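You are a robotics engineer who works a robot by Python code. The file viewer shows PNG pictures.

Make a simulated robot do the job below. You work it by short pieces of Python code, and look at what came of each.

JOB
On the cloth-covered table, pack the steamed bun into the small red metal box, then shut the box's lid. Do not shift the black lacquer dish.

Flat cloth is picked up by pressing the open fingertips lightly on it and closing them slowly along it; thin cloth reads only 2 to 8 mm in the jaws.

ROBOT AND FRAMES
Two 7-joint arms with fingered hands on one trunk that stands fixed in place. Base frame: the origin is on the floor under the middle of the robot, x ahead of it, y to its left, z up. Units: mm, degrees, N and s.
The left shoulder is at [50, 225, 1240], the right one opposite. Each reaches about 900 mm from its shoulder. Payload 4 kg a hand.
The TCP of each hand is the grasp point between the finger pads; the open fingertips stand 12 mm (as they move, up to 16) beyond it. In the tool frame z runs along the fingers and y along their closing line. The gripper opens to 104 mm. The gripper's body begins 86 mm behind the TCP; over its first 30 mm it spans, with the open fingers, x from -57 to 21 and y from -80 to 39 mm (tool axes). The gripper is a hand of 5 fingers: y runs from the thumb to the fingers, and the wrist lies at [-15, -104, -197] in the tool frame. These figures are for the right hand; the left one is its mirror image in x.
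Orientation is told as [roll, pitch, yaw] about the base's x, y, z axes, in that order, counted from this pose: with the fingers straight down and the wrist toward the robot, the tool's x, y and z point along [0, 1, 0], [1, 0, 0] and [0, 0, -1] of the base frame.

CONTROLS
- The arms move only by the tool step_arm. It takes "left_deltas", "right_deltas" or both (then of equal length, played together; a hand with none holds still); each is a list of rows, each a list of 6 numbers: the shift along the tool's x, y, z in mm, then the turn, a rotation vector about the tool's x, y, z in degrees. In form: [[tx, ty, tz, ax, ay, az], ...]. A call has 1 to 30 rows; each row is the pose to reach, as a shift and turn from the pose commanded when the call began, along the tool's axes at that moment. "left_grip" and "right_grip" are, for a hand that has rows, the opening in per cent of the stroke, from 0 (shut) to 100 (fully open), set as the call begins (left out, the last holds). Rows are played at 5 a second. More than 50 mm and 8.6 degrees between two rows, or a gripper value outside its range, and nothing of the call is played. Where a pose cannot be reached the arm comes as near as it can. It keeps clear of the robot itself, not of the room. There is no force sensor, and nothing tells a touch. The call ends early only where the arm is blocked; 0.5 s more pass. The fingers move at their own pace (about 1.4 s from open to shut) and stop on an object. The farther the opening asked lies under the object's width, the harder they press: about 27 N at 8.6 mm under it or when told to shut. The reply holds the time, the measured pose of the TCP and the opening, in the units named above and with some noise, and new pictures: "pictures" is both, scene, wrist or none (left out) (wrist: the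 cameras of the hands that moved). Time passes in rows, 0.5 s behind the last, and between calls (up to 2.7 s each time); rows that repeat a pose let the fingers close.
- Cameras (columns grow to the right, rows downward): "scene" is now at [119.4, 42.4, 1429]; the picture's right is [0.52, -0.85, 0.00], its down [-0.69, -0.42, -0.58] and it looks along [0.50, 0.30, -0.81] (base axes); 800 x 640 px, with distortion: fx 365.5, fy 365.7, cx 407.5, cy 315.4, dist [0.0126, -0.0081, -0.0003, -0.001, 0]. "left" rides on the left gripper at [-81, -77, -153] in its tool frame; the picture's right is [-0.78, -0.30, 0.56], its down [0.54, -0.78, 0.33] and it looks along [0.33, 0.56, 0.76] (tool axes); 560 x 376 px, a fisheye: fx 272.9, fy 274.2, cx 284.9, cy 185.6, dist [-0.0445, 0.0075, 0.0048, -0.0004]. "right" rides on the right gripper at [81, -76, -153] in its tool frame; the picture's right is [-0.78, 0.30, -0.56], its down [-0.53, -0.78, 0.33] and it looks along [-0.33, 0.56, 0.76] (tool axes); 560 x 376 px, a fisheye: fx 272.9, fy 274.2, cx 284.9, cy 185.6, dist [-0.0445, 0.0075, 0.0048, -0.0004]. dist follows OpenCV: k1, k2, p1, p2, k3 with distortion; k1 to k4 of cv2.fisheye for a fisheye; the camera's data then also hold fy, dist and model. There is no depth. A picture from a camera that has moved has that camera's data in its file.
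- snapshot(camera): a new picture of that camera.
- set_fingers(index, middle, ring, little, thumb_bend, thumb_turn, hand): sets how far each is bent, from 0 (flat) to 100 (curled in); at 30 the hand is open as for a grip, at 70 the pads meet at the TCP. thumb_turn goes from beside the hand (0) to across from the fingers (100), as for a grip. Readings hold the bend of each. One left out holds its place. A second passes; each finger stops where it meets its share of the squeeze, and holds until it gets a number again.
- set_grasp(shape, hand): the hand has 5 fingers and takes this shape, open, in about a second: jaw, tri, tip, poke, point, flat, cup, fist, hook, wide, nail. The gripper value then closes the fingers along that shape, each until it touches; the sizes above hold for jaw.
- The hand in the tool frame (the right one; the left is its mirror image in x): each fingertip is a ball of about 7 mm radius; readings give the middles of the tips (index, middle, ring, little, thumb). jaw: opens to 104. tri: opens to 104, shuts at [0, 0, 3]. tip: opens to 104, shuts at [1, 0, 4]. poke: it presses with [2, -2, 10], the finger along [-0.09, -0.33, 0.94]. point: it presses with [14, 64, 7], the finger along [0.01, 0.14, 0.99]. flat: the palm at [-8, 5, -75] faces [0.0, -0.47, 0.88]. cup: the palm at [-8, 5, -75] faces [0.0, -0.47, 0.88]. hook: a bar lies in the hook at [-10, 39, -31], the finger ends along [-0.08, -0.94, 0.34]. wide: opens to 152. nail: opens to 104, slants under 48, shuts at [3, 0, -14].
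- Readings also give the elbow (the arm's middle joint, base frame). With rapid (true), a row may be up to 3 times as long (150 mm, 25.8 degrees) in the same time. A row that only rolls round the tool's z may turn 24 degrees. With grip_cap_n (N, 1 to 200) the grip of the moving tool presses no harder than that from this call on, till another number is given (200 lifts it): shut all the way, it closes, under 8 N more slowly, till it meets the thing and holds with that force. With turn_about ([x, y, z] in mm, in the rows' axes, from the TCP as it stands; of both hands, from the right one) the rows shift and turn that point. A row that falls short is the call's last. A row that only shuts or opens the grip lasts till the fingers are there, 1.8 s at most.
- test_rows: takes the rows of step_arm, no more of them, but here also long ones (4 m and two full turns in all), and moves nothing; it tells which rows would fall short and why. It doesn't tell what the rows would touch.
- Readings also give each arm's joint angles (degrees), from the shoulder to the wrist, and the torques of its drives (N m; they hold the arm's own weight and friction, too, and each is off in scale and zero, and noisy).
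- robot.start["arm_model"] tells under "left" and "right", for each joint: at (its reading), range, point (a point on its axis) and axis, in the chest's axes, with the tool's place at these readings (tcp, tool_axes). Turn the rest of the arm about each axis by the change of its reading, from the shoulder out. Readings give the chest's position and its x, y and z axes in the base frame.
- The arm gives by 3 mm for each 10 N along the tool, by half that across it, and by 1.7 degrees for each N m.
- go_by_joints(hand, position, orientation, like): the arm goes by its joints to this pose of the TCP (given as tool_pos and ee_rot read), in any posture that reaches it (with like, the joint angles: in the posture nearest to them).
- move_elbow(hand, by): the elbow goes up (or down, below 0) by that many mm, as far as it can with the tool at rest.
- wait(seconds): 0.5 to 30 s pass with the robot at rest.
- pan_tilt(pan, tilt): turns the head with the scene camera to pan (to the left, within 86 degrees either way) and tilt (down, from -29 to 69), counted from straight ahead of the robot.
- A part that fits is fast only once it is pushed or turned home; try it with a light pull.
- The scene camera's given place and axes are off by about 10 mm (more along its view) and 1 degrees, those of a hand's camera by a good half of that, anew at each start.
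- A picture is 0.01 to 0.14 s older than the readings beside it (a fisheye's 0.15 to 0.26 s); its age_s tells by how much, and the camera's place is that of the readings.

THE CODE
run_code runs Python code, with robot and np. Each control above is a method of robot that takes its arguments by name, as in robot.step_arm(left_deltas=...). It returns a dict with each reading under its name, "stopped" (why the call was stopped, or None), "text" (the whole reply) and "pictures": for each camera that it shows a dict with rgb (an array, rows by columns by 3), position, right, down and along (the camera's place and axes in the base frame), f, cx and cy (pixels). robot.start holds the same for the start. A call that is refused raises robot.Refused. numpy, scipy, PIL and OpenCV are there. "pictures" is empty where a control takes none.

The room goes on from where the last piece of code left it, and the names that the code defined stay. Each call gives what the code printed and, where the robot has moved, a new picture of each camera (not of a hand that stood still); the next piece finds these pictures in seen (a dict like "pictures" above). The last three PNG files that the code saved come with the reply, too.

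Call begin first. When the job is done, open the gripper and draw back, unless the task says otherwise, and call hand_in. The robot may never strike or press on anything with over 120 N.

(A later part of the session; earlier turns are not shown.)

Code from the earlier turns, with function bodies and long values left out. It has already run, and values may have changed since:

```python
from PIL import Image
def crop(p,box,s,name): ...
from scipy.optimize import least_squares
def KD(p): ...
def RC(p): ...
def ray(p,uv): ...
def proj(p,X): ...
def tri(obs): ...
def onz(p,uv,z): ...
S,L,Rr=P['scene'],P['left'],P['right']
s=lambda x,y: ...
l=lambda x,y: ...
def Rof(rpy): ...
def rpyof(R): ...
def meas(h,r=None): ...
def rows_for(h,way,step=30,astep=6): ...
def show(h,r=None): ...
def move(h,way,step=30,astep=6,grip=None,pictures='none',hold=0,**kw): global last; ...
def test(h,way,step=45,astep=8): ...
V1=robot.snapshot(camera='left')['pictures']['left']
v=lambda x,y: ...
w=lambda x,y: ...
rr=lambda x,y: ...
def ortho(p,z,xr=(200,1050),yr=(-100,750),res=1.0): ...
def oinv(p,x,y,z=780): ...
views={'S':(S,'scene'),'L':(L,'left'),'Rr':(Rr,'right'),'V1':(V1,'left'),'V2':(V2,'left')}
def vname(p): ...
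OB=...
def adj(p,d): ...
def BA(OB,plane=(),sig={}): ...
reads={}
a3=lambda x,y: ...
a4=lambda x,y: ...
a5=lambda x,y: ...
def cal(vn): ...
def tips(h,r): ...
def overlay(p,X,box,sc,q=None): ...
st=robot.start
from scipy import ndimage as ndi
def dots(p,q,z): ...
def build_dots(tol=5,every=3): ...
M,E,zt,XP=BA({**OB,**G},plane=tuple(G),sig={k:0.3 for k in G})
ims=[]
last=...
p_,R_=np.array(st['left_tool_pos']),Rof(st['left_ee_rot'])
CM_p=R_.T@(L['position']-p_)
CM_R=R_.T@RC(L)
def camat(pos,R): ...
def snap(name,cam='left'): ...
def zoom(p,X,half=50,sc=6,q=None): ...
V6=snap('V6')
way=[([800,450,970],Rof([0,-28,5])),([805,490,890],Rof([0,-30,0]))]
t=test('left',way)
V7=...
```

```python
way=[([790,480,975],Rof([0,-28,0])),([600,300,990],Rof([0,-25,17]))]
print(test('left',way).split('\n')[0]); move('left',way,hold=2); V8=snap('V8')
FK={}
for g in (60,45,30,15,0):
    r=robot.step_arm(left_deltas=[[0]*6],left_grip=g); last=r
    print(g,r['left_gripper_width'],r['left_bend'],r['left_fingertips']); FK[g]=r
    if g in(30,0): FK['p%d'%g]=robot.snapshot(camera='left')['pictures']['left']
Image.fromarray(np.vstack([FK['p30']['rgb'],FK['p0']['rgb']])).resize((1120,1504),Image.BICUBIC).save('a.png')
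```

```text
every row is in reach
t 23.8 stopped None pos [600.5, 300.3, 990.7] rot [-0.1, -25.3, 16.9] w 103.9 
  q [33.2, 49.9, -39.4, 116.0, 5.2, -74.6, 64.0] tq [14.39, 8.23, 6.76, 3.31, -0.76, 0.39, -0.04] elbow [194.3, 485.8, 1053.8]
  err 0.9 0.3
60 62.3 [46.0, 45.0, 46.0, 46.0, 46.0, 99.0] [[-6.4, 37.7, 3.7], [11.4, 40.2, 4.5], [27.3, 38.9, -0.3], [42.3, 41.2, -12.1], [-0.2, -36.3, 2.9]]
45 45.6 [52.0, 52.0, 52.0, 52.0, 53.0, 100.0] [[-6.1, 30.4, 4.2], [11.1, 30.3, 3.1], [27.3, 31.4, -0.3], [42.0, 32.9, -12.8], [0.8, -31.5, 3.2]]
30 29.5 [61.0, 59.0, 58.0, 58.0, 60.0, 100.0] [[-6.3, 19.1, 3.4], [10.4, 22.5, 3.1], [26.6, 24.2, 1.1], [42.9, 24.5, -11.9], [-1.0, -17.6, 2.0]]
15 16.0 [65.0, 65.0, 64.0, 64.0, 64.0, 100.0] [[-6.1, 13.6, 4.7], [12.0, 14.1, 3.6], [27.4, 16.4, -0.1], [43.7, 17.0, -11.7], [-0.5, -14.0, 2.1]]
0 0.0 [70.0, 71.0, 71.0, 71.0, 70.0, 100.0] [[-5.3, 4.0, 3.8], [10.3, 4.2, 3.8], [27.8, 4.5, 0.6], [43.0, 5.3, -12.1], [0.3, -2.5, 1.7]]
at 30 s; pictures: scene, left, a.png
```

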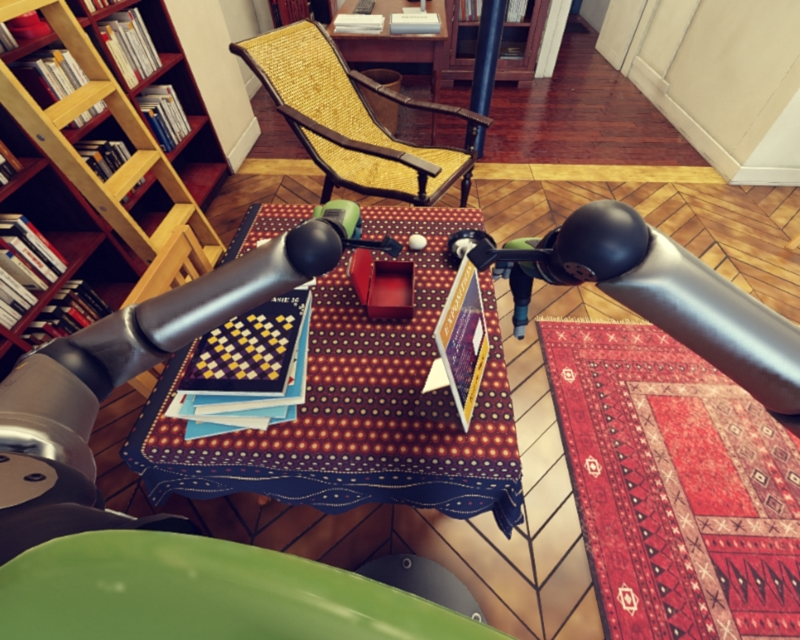

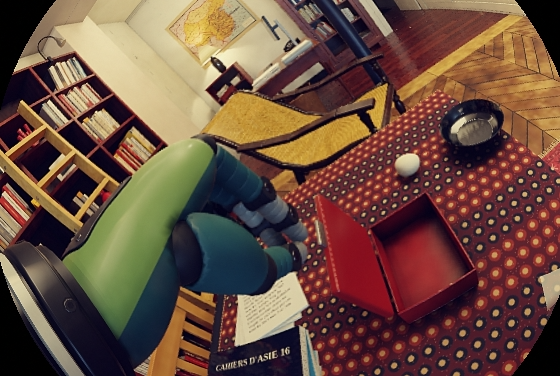

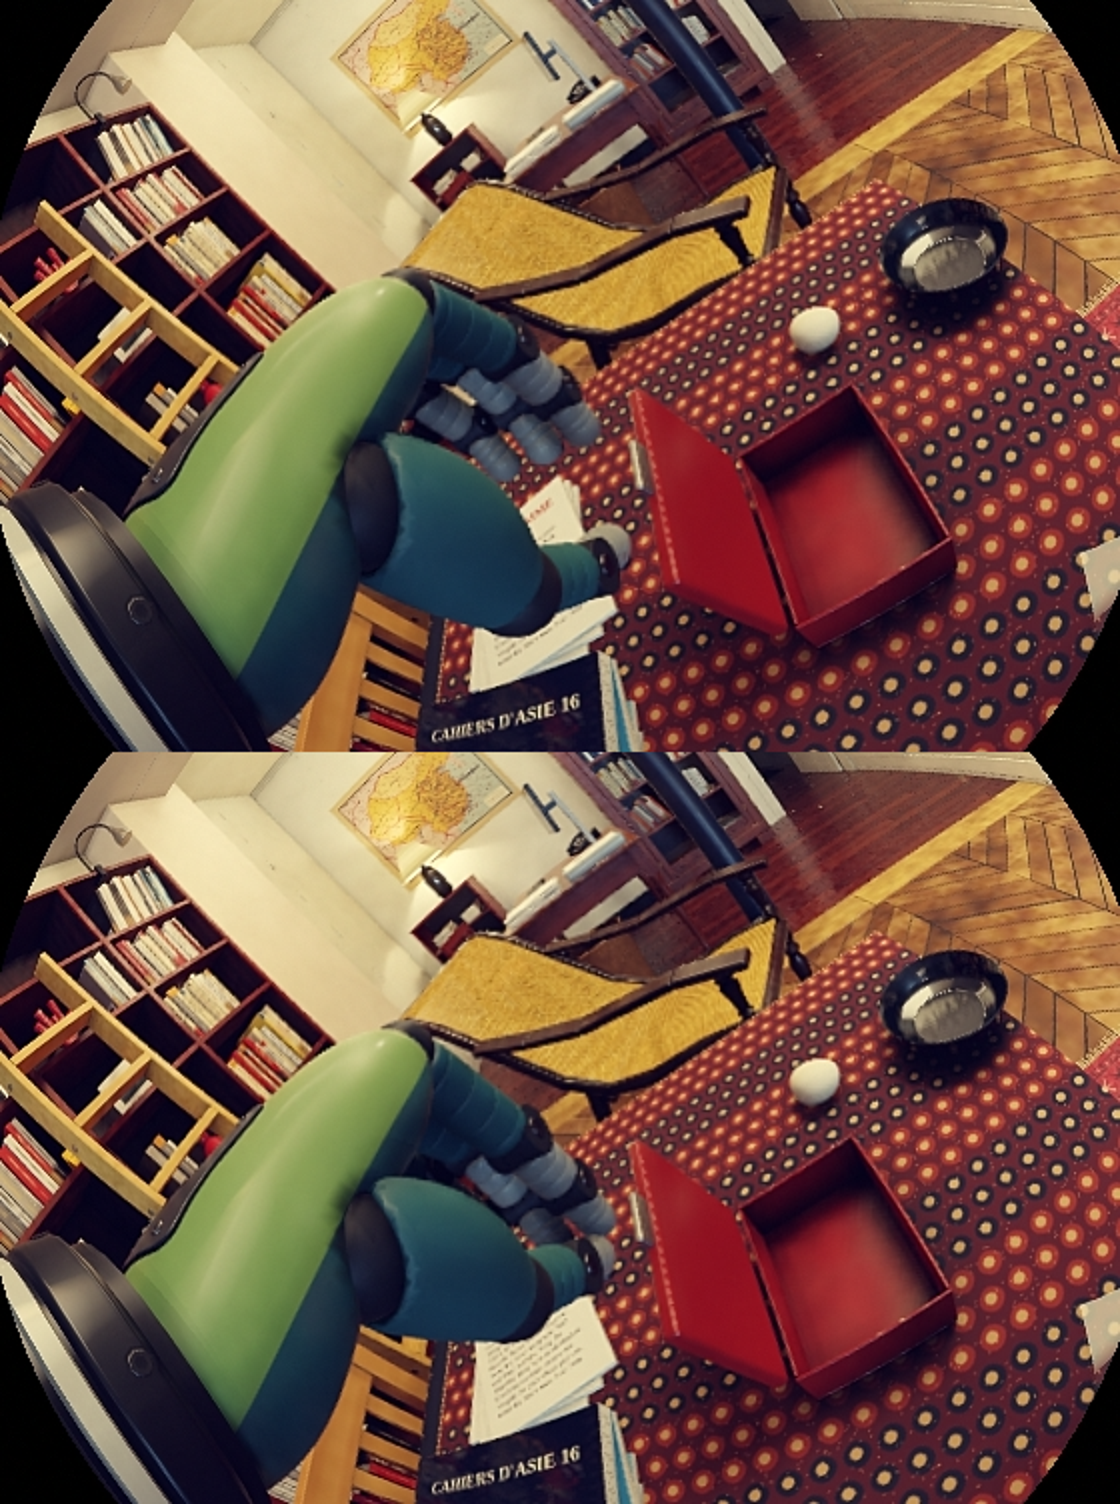

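```python
E['V1']=np.zeros(6); views.pop('V1'); 
for k in OB: OB[k]=[o for o in OB[k] if o[0] is not V1]
OB={k:o for k,o in OB.items() if len(o)>1}
OB['bun']+=[(V6,(383+297/6-.5,218+308/6-.5)),(V7,(448+(893-600)/6-.5,100+302/6-.5)),(V8,(815/2-.5,330/2-.5))]
e8=lambda x,y:(V8,(x/2-.5,y/2-.5))
OB['FR']+=[e8(852,385)];OB['NR']+=[e8(952,538)];OB['NL']+=[e8(798,627)];OB['FL']+=[e8(738,459)]
OB['corner']+=[(V6,(962/2-.5,248/2-.5))]
G=build_dots(tol=4,every=2)
M,E,zt,XP=BA({**OB,**G},plane=tuple(G),sig={k:0.3 for k in G})
for k in OB: print(k,XP[k])
for k in E: print(k,np.round(E[k],2).tolist())
O=[ortho(cal(k),zt,xr=(560,1060),yr=(20,520),res=0.8) for k in('V3','V4','V6','V8')]
Image.fromarray(np.vstack([np.hstack(O[:2]),np.hstack(O[2:])])).save('a.png')
```

```text
{'S': 420, 'L': 466, 'Rr': 356, 'V2': 412, 'V3': 389, 'V4': 390, 'V5': 475, 'V6': 262, 'V7': 341, 'V8': 374} 342
rms 0.6256183467293575 z 738.5694760806325 +- 2.0888221152130293
scene [0.24, 8.44, -15.37, -0.61, 0.46, 0.5]
left [-2.85, -2.74, 12.91, 0.08, -0.39, 0.05]
right [4.85, 1.47, 6.9, -0.44, 0.4, -0.36]
bun [919.1 275.4 753.6]
FR [799.9 245.6 787.8]
NR [653.1 198.7 786.4]
NL [620.8 301.8 786.4]
FL [770.  345.9 786.5]
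lidF [763.8 373.7 891.7]
lidN [614.2 326.4 890.8]
paperR [672.6 474.9 747.7]
magFR [619.2 455.7 786.1]
magNR [358.1 328.9 763.5]
posterF [ 631.3   86.4 1027. ]
posterN [ 417.5   89.7 1027.6]
corner [1168.   138.1  735.9]
posterB [416.9   6.7 735.9]
S [0.0, 0.07, -0.04, -0.01, 0.01, 0.01]
L [0.19, 0.51, 0.68, 0.06, -0.04, 0.05]
Rr [0.13, 0.04, 0.06, -0.02, 0.02, -0.02]
V2 [0.18, -0.86, 0.29, -0.08, 0.13, 0.18]
V3 [-0.36, 1.76, -0.27, -0.1, -0.05, 0.04]
V4 [-0.24, -0.33, -0.07, -0.02, 0.05, -0.1]
V5 [0.85, -0.57, -0.18, 0.16, -0.29, 0.04]
V6 [0.24, -0.56, -0.43, 0.05, 0.1, 0.0]
V7 [-0.19, 0.61, -0.28, -0.09, 0.1, -0.07]
V8 [-0.73, -0.11, 0.41, 0.04, -0.09, -0.12]
at 30 s; pictures: a.png
```

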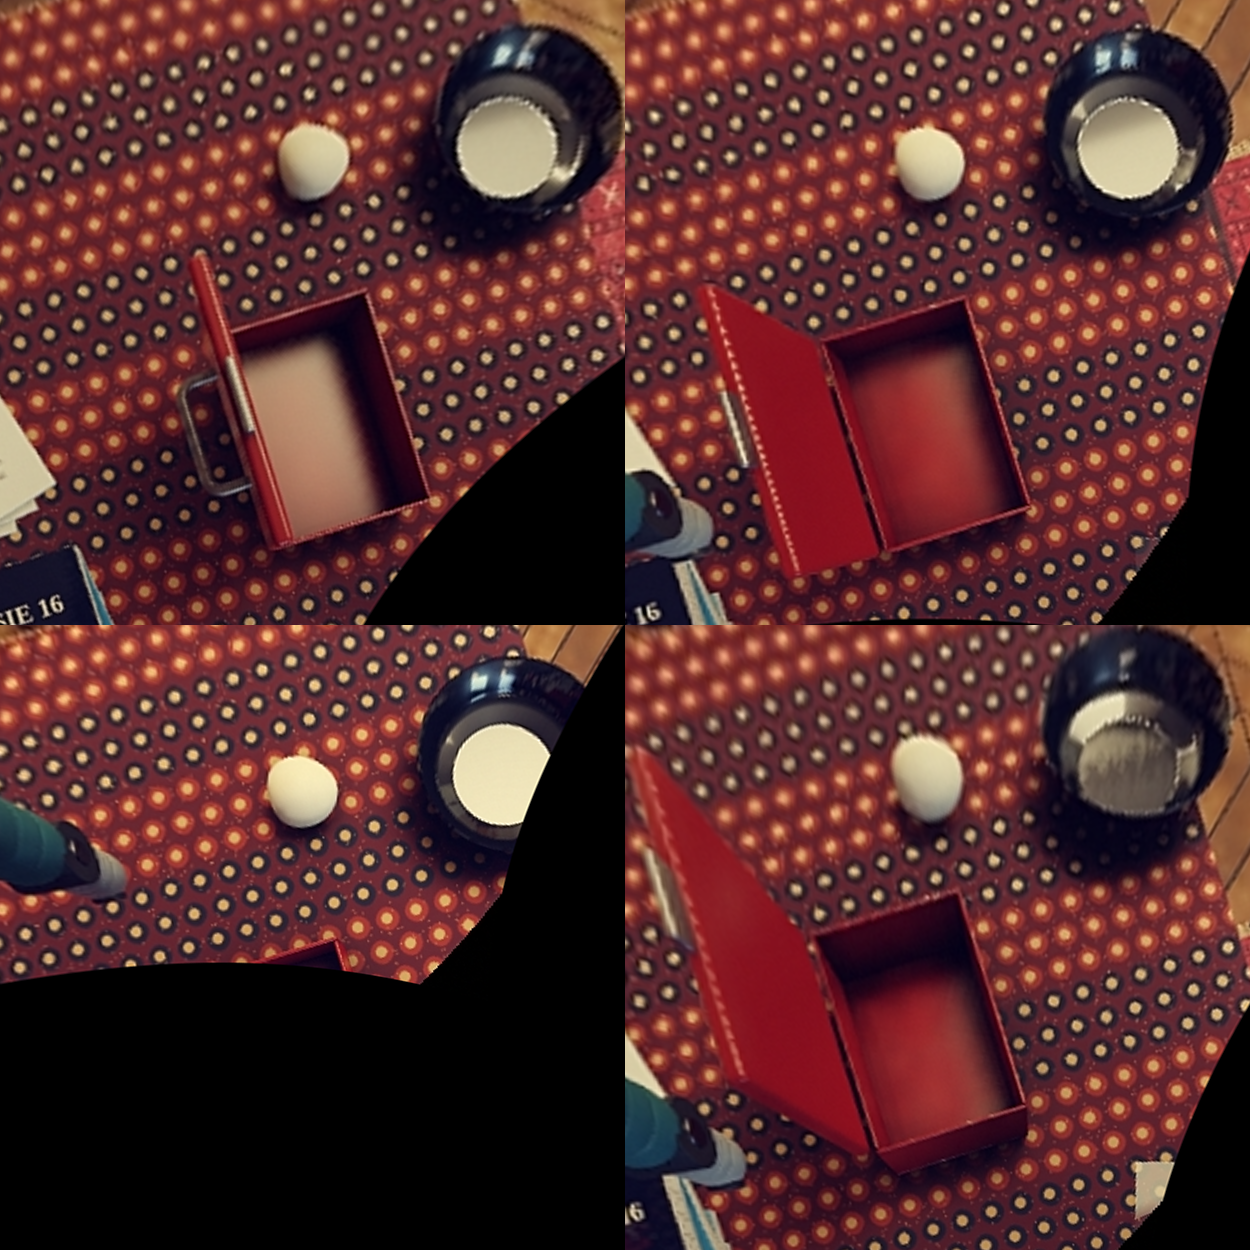

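```python
def bunmask(p,q,X,rad=45):
    u=proj(q,X)[0]; rgb=p['rgb'].astype(float); m=(rgb[...,1]>0.72*rgb[...,0])&(rgb[...,1]>70)
    m=ndi.binary_opening(m,iterations=2); lab,_=ndi.label(m); k=lab[int(round(u[1])),int(round(u[0]))]
    return (lab==k) if k else None
def carve(vs,X):
    g=np.mgrid[-35:36,-35:36,-16:35].reshape(3,-1).T+np.array([X[0],X[1],zt+16]); keep=np.zeros(len(g))
    for p,q in vs:
        m=bunmask(p,q,X); u=proj(q,g); keep+=ndi.map_coordinates(m.astype(float),[u[:,1],u[:,0]],order=1)<0.4
    return g[keep<1]
vox=carve([(views[k][0],cal(k)) for k in views],XP['bun'])
print(vox.min(0),vox.max(0),vox.mean(0))
for z in np.arange(zt,zt+42,3):
    a=vox[np.abs(vox[:,2]-z)<.5]
    if len(a): print(round(z-zt),a.min(0)[:2],a.max(0)[:2])
# dish rim: circle fit from ortho points
def o2(k,x,y): return (cal(k),tuple(proj(cal(k),[1060-y*.8,520-x*.8,zt])[0]))
rim=[o2('V3',*a) for a in[(437,120),(530,25),(530,212),(465,186),(465,53)]]+[o2('V4',a[0]-625,a[1]) for a in[(1044,123),(1137,29),(1230,123),(1137,217)]]+[o2('V8',a[0]-625,a[1]-625) for a in[(1042,722),(1230,722),(1136,817)]]+[o2('V6',a[0],a[1]-625) for a in[(419,757),(512,658)]]
sol=least_squares(lambda c:[np.linalg.norm(onz(q,uv,c[2])[:2]-c[:2])-c[3] for q,uv in rim],[933,120,775,68]); print('dish',sol.x,sol.fun); DISH=sol.x
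```

```text
[884.1 248.4 738.6] [954.1 299.4 788.6] [916.7 273.7 759.2]
0 [905.1 254.4] [954.1 290.4]
3 [901.1 252.4] [954.1 291.4]
6 [898.1 251.4] [954.1 293.4]
9 [895.1 250.4] [954.1 294.4]
12 [893.1 249.4] [951.1 296.4]
15 [892.1 248.4] [948.1 297.4]
18 [891.1 248.4] [945.1 299.4]
21 [889.1 248.4] [942.1 298.4]
24 [888.1 250.4] [939.1 297.4]
27 [887.1 252.4] [936.1 296.4]
30 [885.1 254.4] [933.1 295.4]
33 [884.1 256.4] [930.1 294.4]
36 [884.1 258.4] [926.1 292.4]
39 [884.1 261.4] [922.1 290.4]
dish [936.  119.  772.9  68.6] [ 0.1  0.6  0.2  0.5 -0.3  0.1  0.6 -0.3  0.6 -0.6 -0.6 -0.3 -0.5 -0.1]
at 30 s; pictures: none, as the robot has not moved
```

```python
way=[([540,-110,1030],Rof([0,-10,24])),([790,-75,865],Rof([0,-40,36]))]
t=test('right',way); print(t)
if t.startswith('every'):
    move('right',way,hold=2); R2=snap('R2','right'); crop(R2,(0,0,560,376),2,'a.png')
```

```text
every row is in reach
right fingertips at the last pose, as now bent (base frame): [[824.0, -43.0, 901.0], [835.0, -56.0, 901.0], [843.0, -71.0, 904.0], [840.0, -91.0, 917.0], [754.0, -101.0, 827.0]]
t 33.3 stopped None pos [789.4, -76.1, 865.9] rot [-0.1, -39.8, 36.1] w 103.9 
  q [67.1, 18.4, -100.3, 41.3, 51.8, 17.6, 32.4] tq [25.41, -0.19, 4.58, 0.07, 0.22, 1.18, -0.04] elbow [362.6, -315.6, 1105.4]
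  err 1.5 0.2
at 33 s; pictures: scene, right, a.png
```

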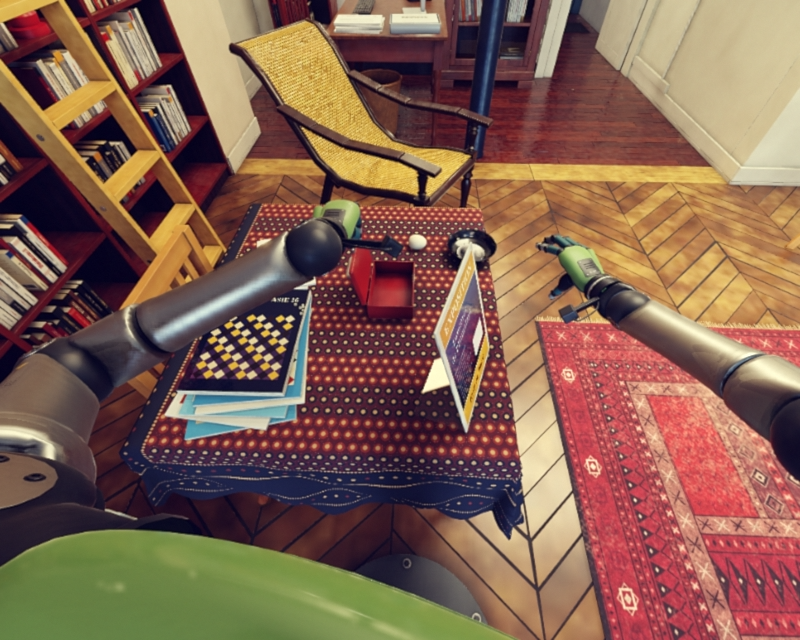

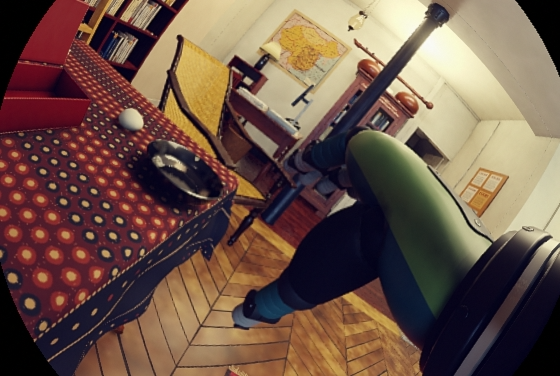

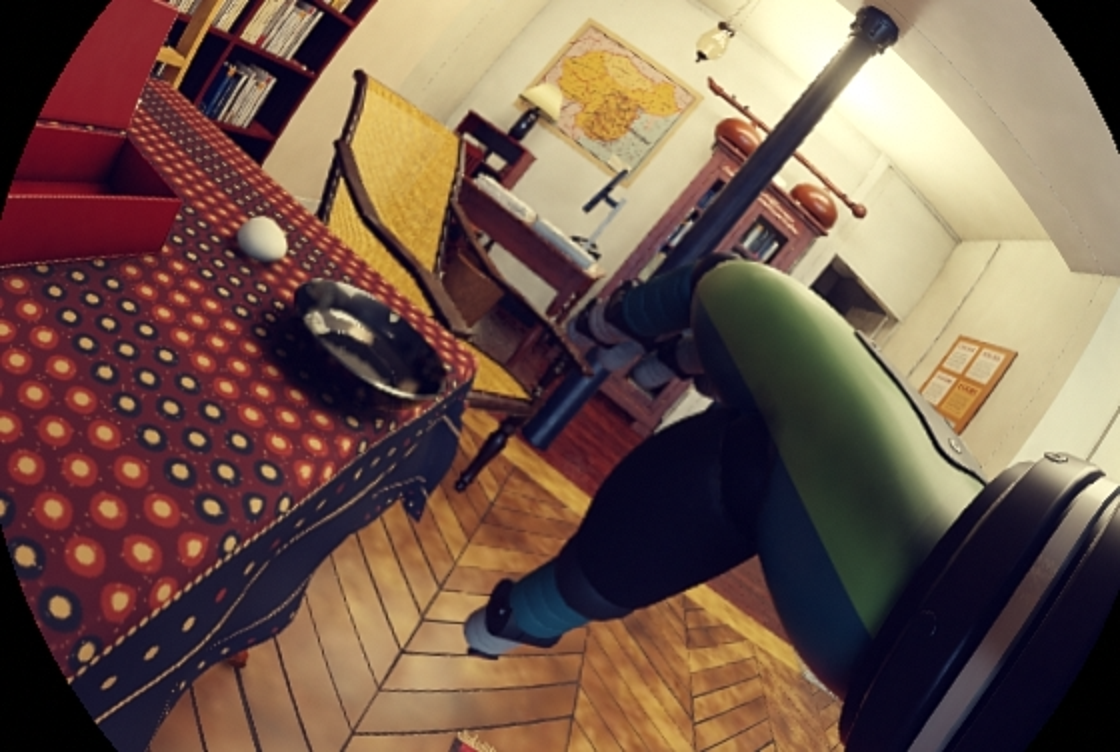

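```python
way=[([752,-35,850],Rof([0,-36,58]))]
t=test('right',way); print(t.split('\n')[0])
if t.startswith('every'): move('right',way,hold=2)
R3=snap('R3','right')
NR=np.array([652.8,199.0]); ang=17.1; U=np.array([np.cos(np.radians(ang)),np.sin(np.radians(ang))]); Vv=np.array([-U[1],U[0]])
def bf(u,v,z): return np.array([*(NR+u*U+v*Vv),z])
way=[([545,275,930],Rof([0,-22,5])),([555,250,835],Rof([0,-22,8])),(bf(-40,48,817),Rof([0,-22,10]))]
t=test('left',way); print(t)
if t.startswith('every'): move('left',way,grip=28,hold=2,step=25); V9=snap('V9'); crop(V9,(0,0,560,376),2,'a.png')
```

```text
every row is in reach
t 34.6 stopped None pos [751.6, -35.0, 851.7] rot [0.0, -36.3, 57.9] w 103.9 
  q [70.7, 8.3, -124.3, 23.1, 37.0, 43.6, 61.3] tq [26.65, -0.69, 3.33, -2.96, 0.82, 0.54, 0.04] elbow [376.1, -257.5, 1113.7]
  err 1.7 0.3
every row is in reach
left fingertips at the last pose, as now bent (base frame): [[609.0, 228.0, 815.0], [604.0, 243.0, 816.0], [600.0, 260.0, 819.0], [593.0, 275.0, 830.0], [601.0, 234.0, 818.0]]
t 37.3 stopped None pos [600.2, 232.0, 816.7] rot [0.2, -22.0, 9.8] w 28.4 
  q [23.2, 37.8, -46.9, 99.2, -11.2, -57.1, 69.0] tq [13.29, 6.22, 5.32, 5.73, -0.82, 0.23, 0.06] elbow [174.9, 427.6, 984.5]
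  err 1.2 0.2
at 37 s; pictures: scene, right, left, a.png
```

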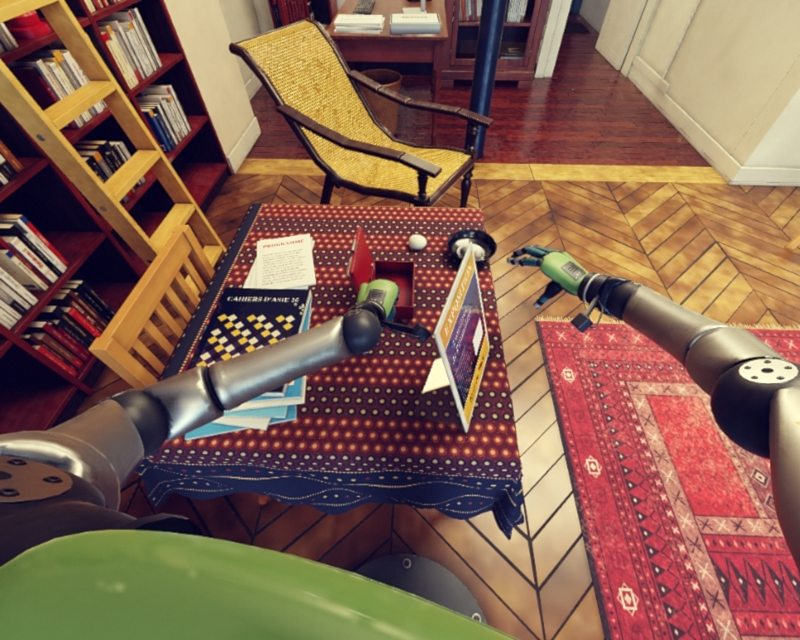

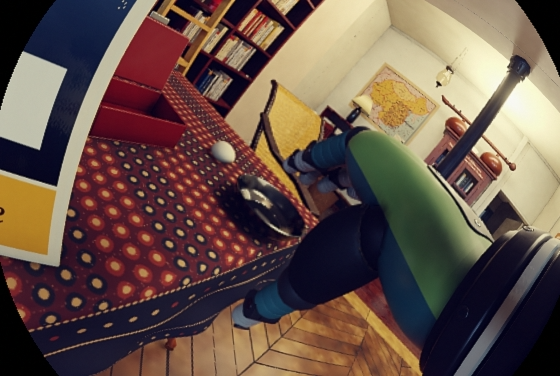

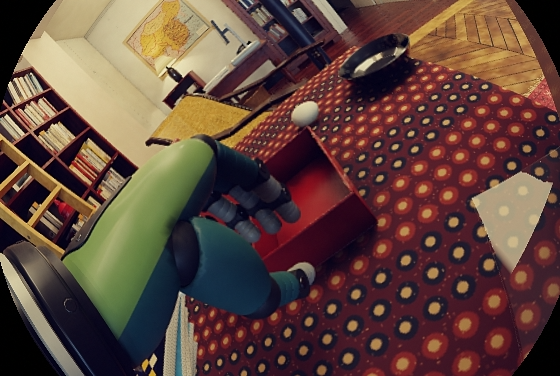

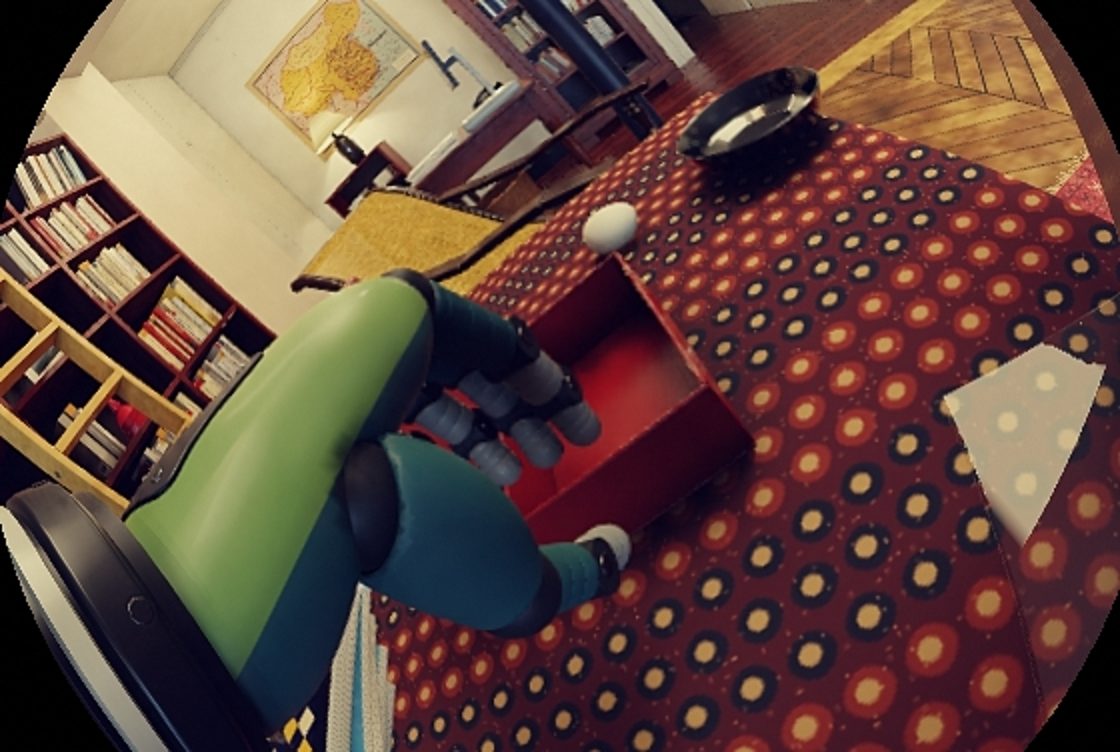

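```python
BL,BW,BH=155.,107.5,48.
def boxpts(T=None):
    pts=[bf(u,v,z) for z in(zt,zt+BH) for u,v in((0,0),(BL,0),(BL,BW),(0,BW))]+[XP['lidF'],XP['lidN']]
    return np.array(pts)
X=np.vstack([boxpts(),XP['bun']])
overlay(V9,X,(220,70,420,290),5,cal('V9')).save('a.png')
overlay(R3,X,(70,10,270,180),5,cal('R3')).save('b.png')
print(tri([(cal('V6'),(383+297/6-.5,218+308/6-.5)),(cal('V9'),(610/2-.5,227/2-.5))]))
Image.fromarray(np.hstack([zoom(V9,XP['bun'],30,10),zoom(R3,XP['bun'],30,10,cal('R3'))])).save('c.png')
```

```text
(array([916.8, 273.5, 755.8]), array([0.5, 0.5]))
box (274, 84, 334, 144) sc 10
box (194, 123, 254, 183) sc 10
at 37 s; pictures: a.png, b.png, c.png
```

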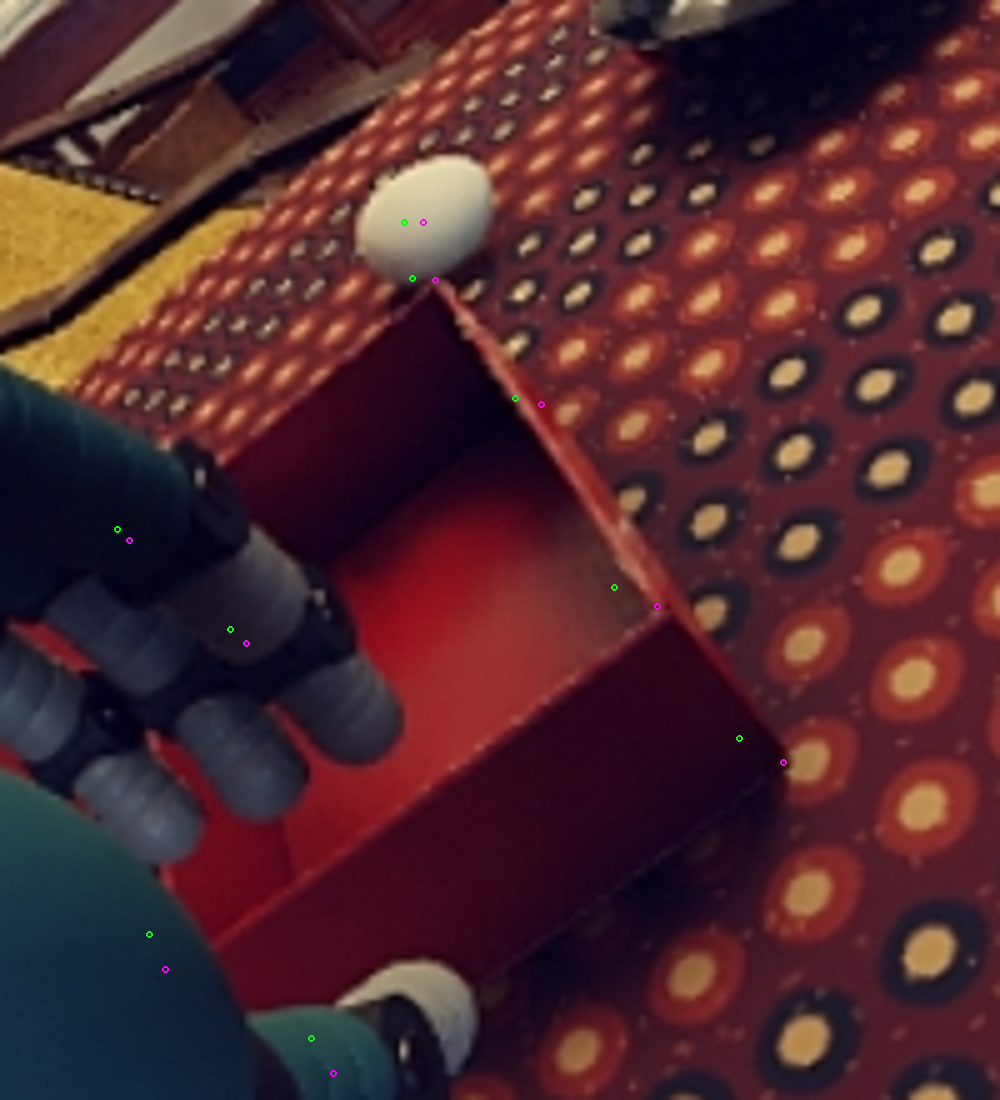

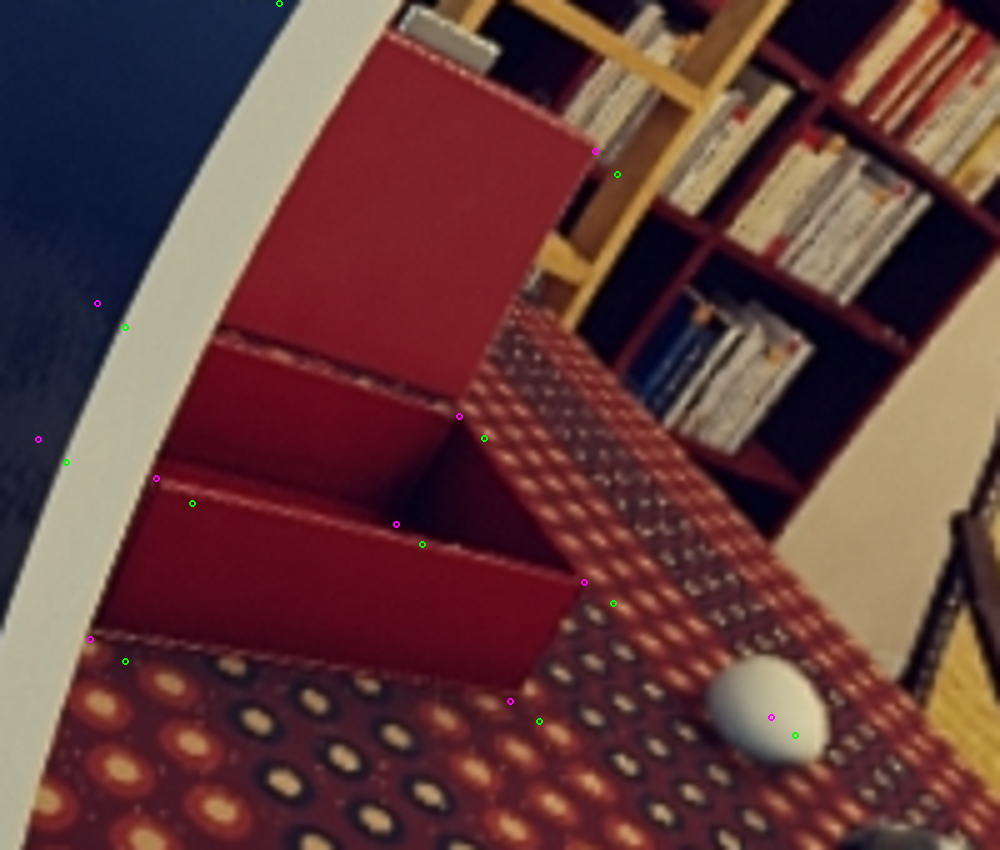

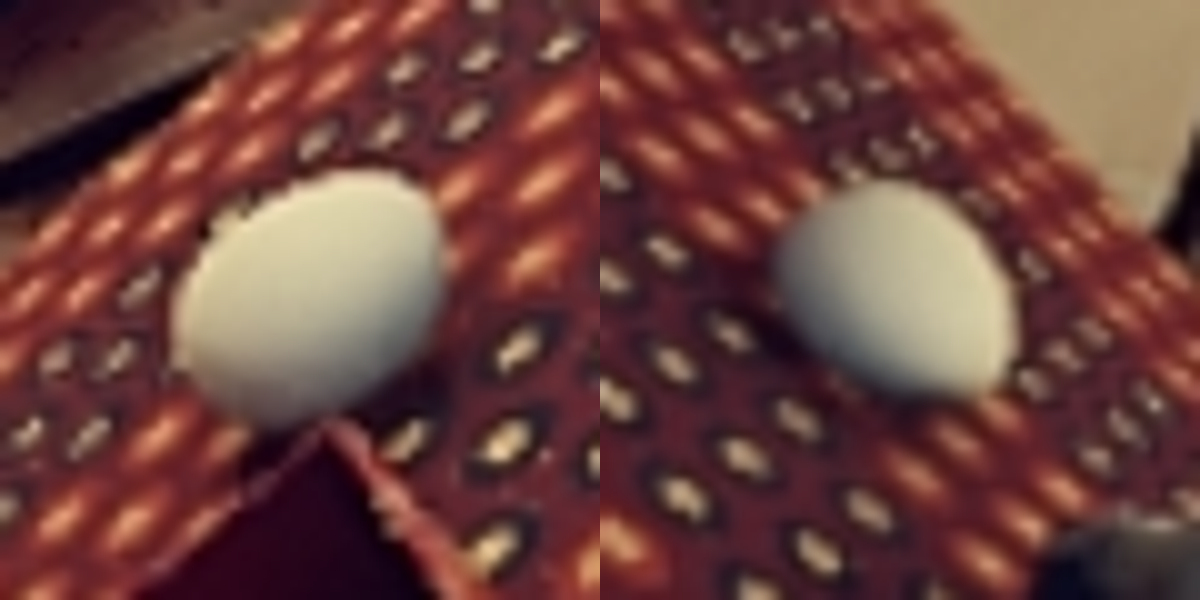

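```python
RG=Rof([0,-22,17.1])
way=[(bf(-1,46,812),Rof([0,-22,14])),(bf(-1,46,785),RG)]
move('left',way,hold=2,step=15); V10=snap('V10'); 
overlay(V10,boxpts(),(180,80,460,340),4,cal('V10')).save('a.png')
```

```text
t 38.8 stopped None pos [637.5, 243.3, 785.1] rot [0.1, -22.0, 16.8] w 28.4 
  q [26.2, 30.6, -46.4, 86.4, -15.7, -56.6, 72.9] tq [14.55, 4.59, 5.45, 5.82, -0.84, 0.15, 0.03] elbow [198.5, 390.5, 968.3]
  err 1.0 0.3
at 39 s; pictures: scene, left, a.png
```

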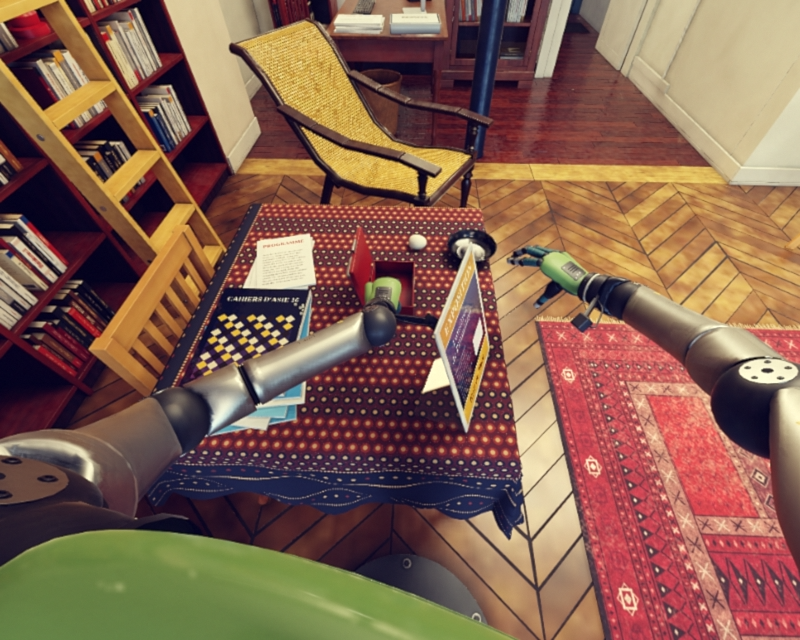

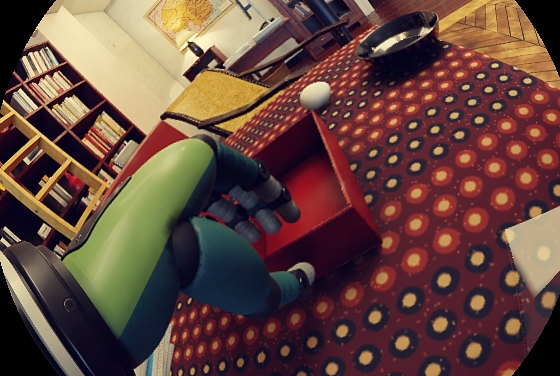

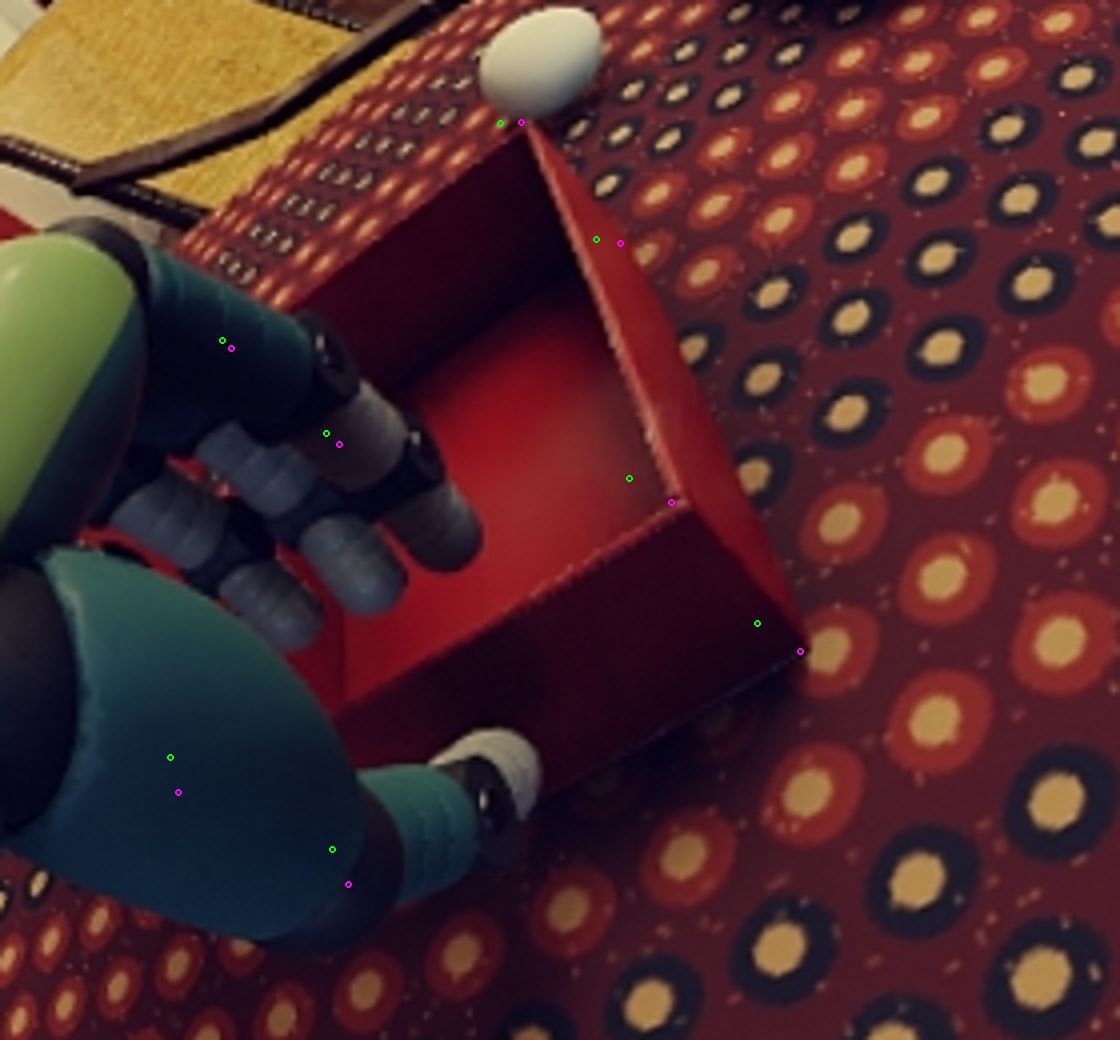

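```python
move('left',[(bf(0,46,762),RG)],hold=2,step=8); V11=snap('V11')
def grip(h,g,**kw):
    global last
    r=robot.step_arm(**{h+'_deltas':[[0]*6],h+'_grip':g},**kw); last=r; show(h); print('  bend',r[h+'_bend'],r[h+'_fingertips']); return r
grip('left',12); grip('left',0); last=robot.wait(seconds=0.6); show('left'); print(last['left_bend'],last['left_fingertips'])
V12=snap('V12'); R4=snap('R4','right')
overlay(V12,boxpts(),(180,60,460,320),4,cal('V12')).save('a.png')
overlay(R4,boxpts(),(70,10,270,180),5,cal('R4')).save('b.png')
```

```text
t 39.9 stopped None pos [639.6, 242.2, 763.7] rot [0.1, -22.0, 16.8] w 28.4 
  q [25.5, 29.0, -46.5, 82.4, -18.3, -53.7, 74.7] tq [15.09, 3.94, 4.96, 5.21, -0.77, 0.25, 0.09] elbow [199.4, 382.3, 963.9]
  err 1.9 0.3
t 41.0 stopped None pos [639.7, 242.2, 763.6] rot [0.1, -22.0, 16.8] w 12.8 
  q [25.5, 29.0, -46.5, 82.4, -18.3, -53.7, 74.7] tq [15.08, 4.98, 5.31, 5.84, -0.69, 0.17, 0.05] elbow [199.4, 382.3, 963.9]
  bend [65.0, 65.0, 65.0, 65.0, 64.0, 100.0] [[-6.3, 13.4, 4.4], [10.4, 13.5, 3.6], [28.5, 14.2, -0.6], [41.9, 16.0, -11.5], [0.0, -15.4, 3.0]]
t 42.7 stopped None pos [639.5, 242.5, 761.4] rot [0.2, -21.7, 16.5] w 0.4 
  q [25.7, 29.1, -46.6, 82.3, -17.7, -53.4, 74.4] tq [16.53, 5.18, 5.47, 6.58, -0.95, 0.25, 0.17] elbow [198.5, 383.5, 961.6]
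  bend [71.0, 71.0, 71.0, 71.0, 68.0, 100.0] [[-7.4, 3.3, 4.4], [11.9, 4.4, 2.3], [27.5, 3.6, 1.0], [42.9, 6.3, -11.8], [-0.9, -8.1, 2.4]]
t 43.3 stopped None pos [639.4, 242.1, 761.6] rot [0.1, -21.6, 16.5] w 0.4 
  q [25.7, 29.1, -46.6, 82.3, -17.6, -53.5, 74.3] tq [17.81, 5.11, 6.5, 6.67, -1.48, 0.15, 0.09] elbow [198.5, 383.5, 961.6]
[71.0, 71.0, 71.0, 71.0, 68.0, 100.0] [[-7.4, 3.3, 4.4], [11.9, 4.4, 2.3], [26.4, 3.4, 0.4], [42.9, 6.3, -11.8], [-0.9, -8.1, 2.4]]
at 43 s; pictures: scene, left, a.png, b.png
```

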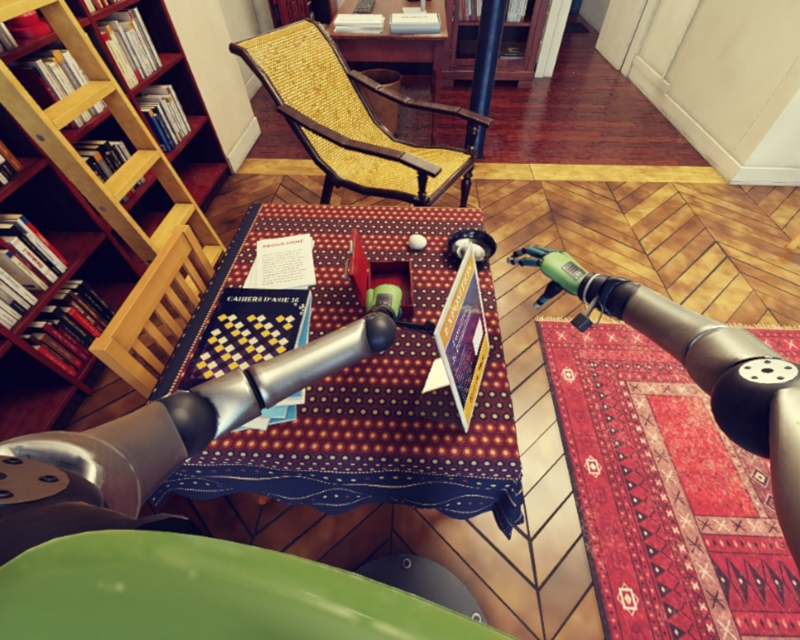

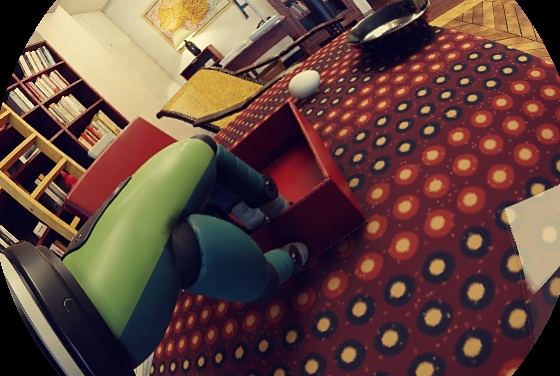

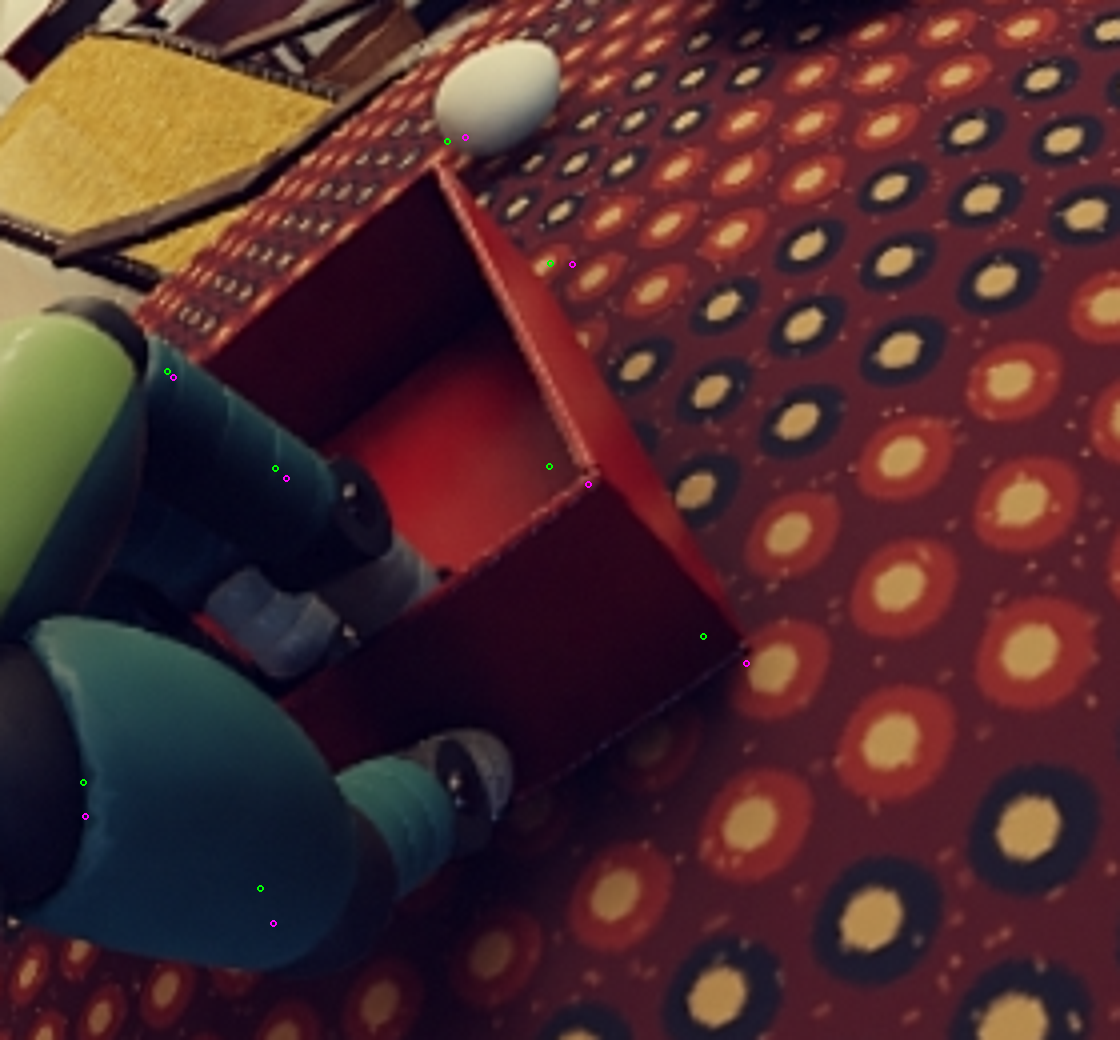

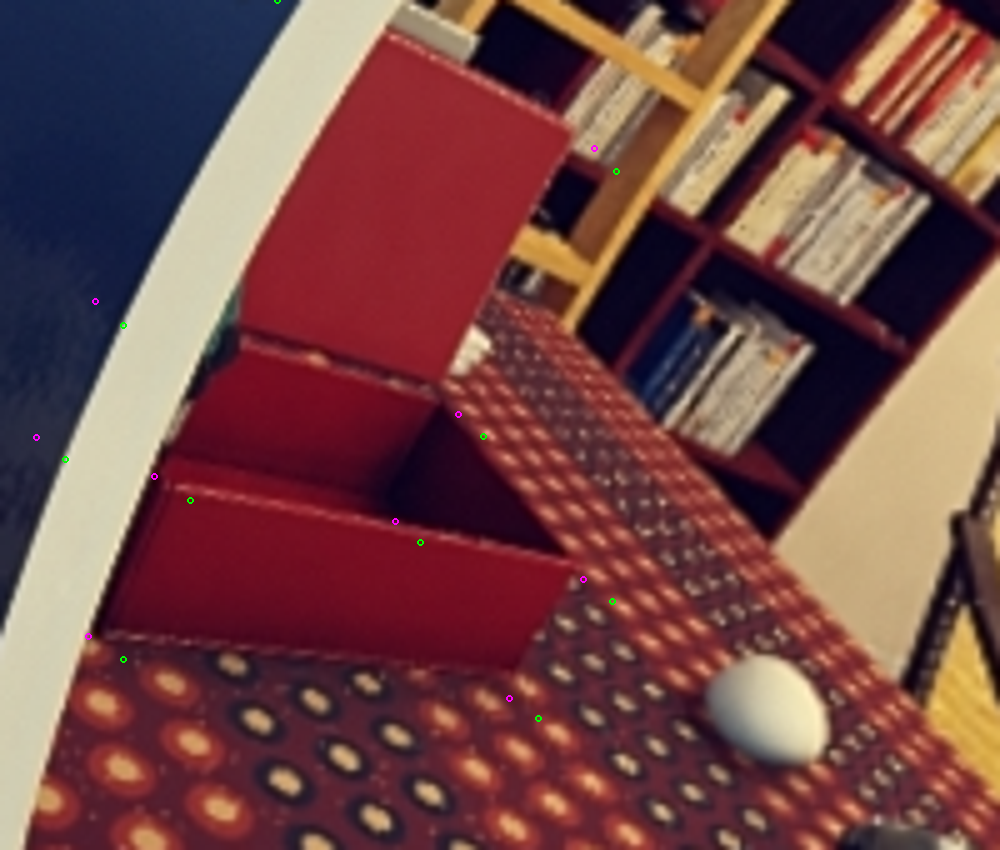

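```python
move('left',[(bf(0,48,778),RG)],hold=3,step=4); print(last['left_bend'],last['left_fingertips'])
V13=snap('V13'); R5=snap('R5','right')
overlay(V13,boxpts(),(180,60,460,320),4,cal('V13')).save('a.png')
overlay(R5,boxpts(),(70,10,270,180),5,cal('R5')).save('b.png')
```

```text
t 45.0 stopped None pos [639.7, 243.3, 777.4] rot [-0.1, -21.8, 17.2] w 0.2 
  q [26.2, 30.3, -46.8, 85.1, -16.2, -55.9, 74.0] tq [19.5, 5.31, 6.76, 7.59, -2.08, 0.43, -0.04] elbow [195.9, 389.0, 965.4]
  err 2.0 0.2
[71.0, 71.0, 71.0, 71.0, 68.0, 100.0] [[-4.6, 5.1, 3.8], [12.0, 2.6, 2.9], [27.4, 2.1, 0.4], [42.4, 5.2, -11.9], [-0.5, -9.1, 1.8]]
at 45 s; pictures: scene, left, a.png, b.png
```

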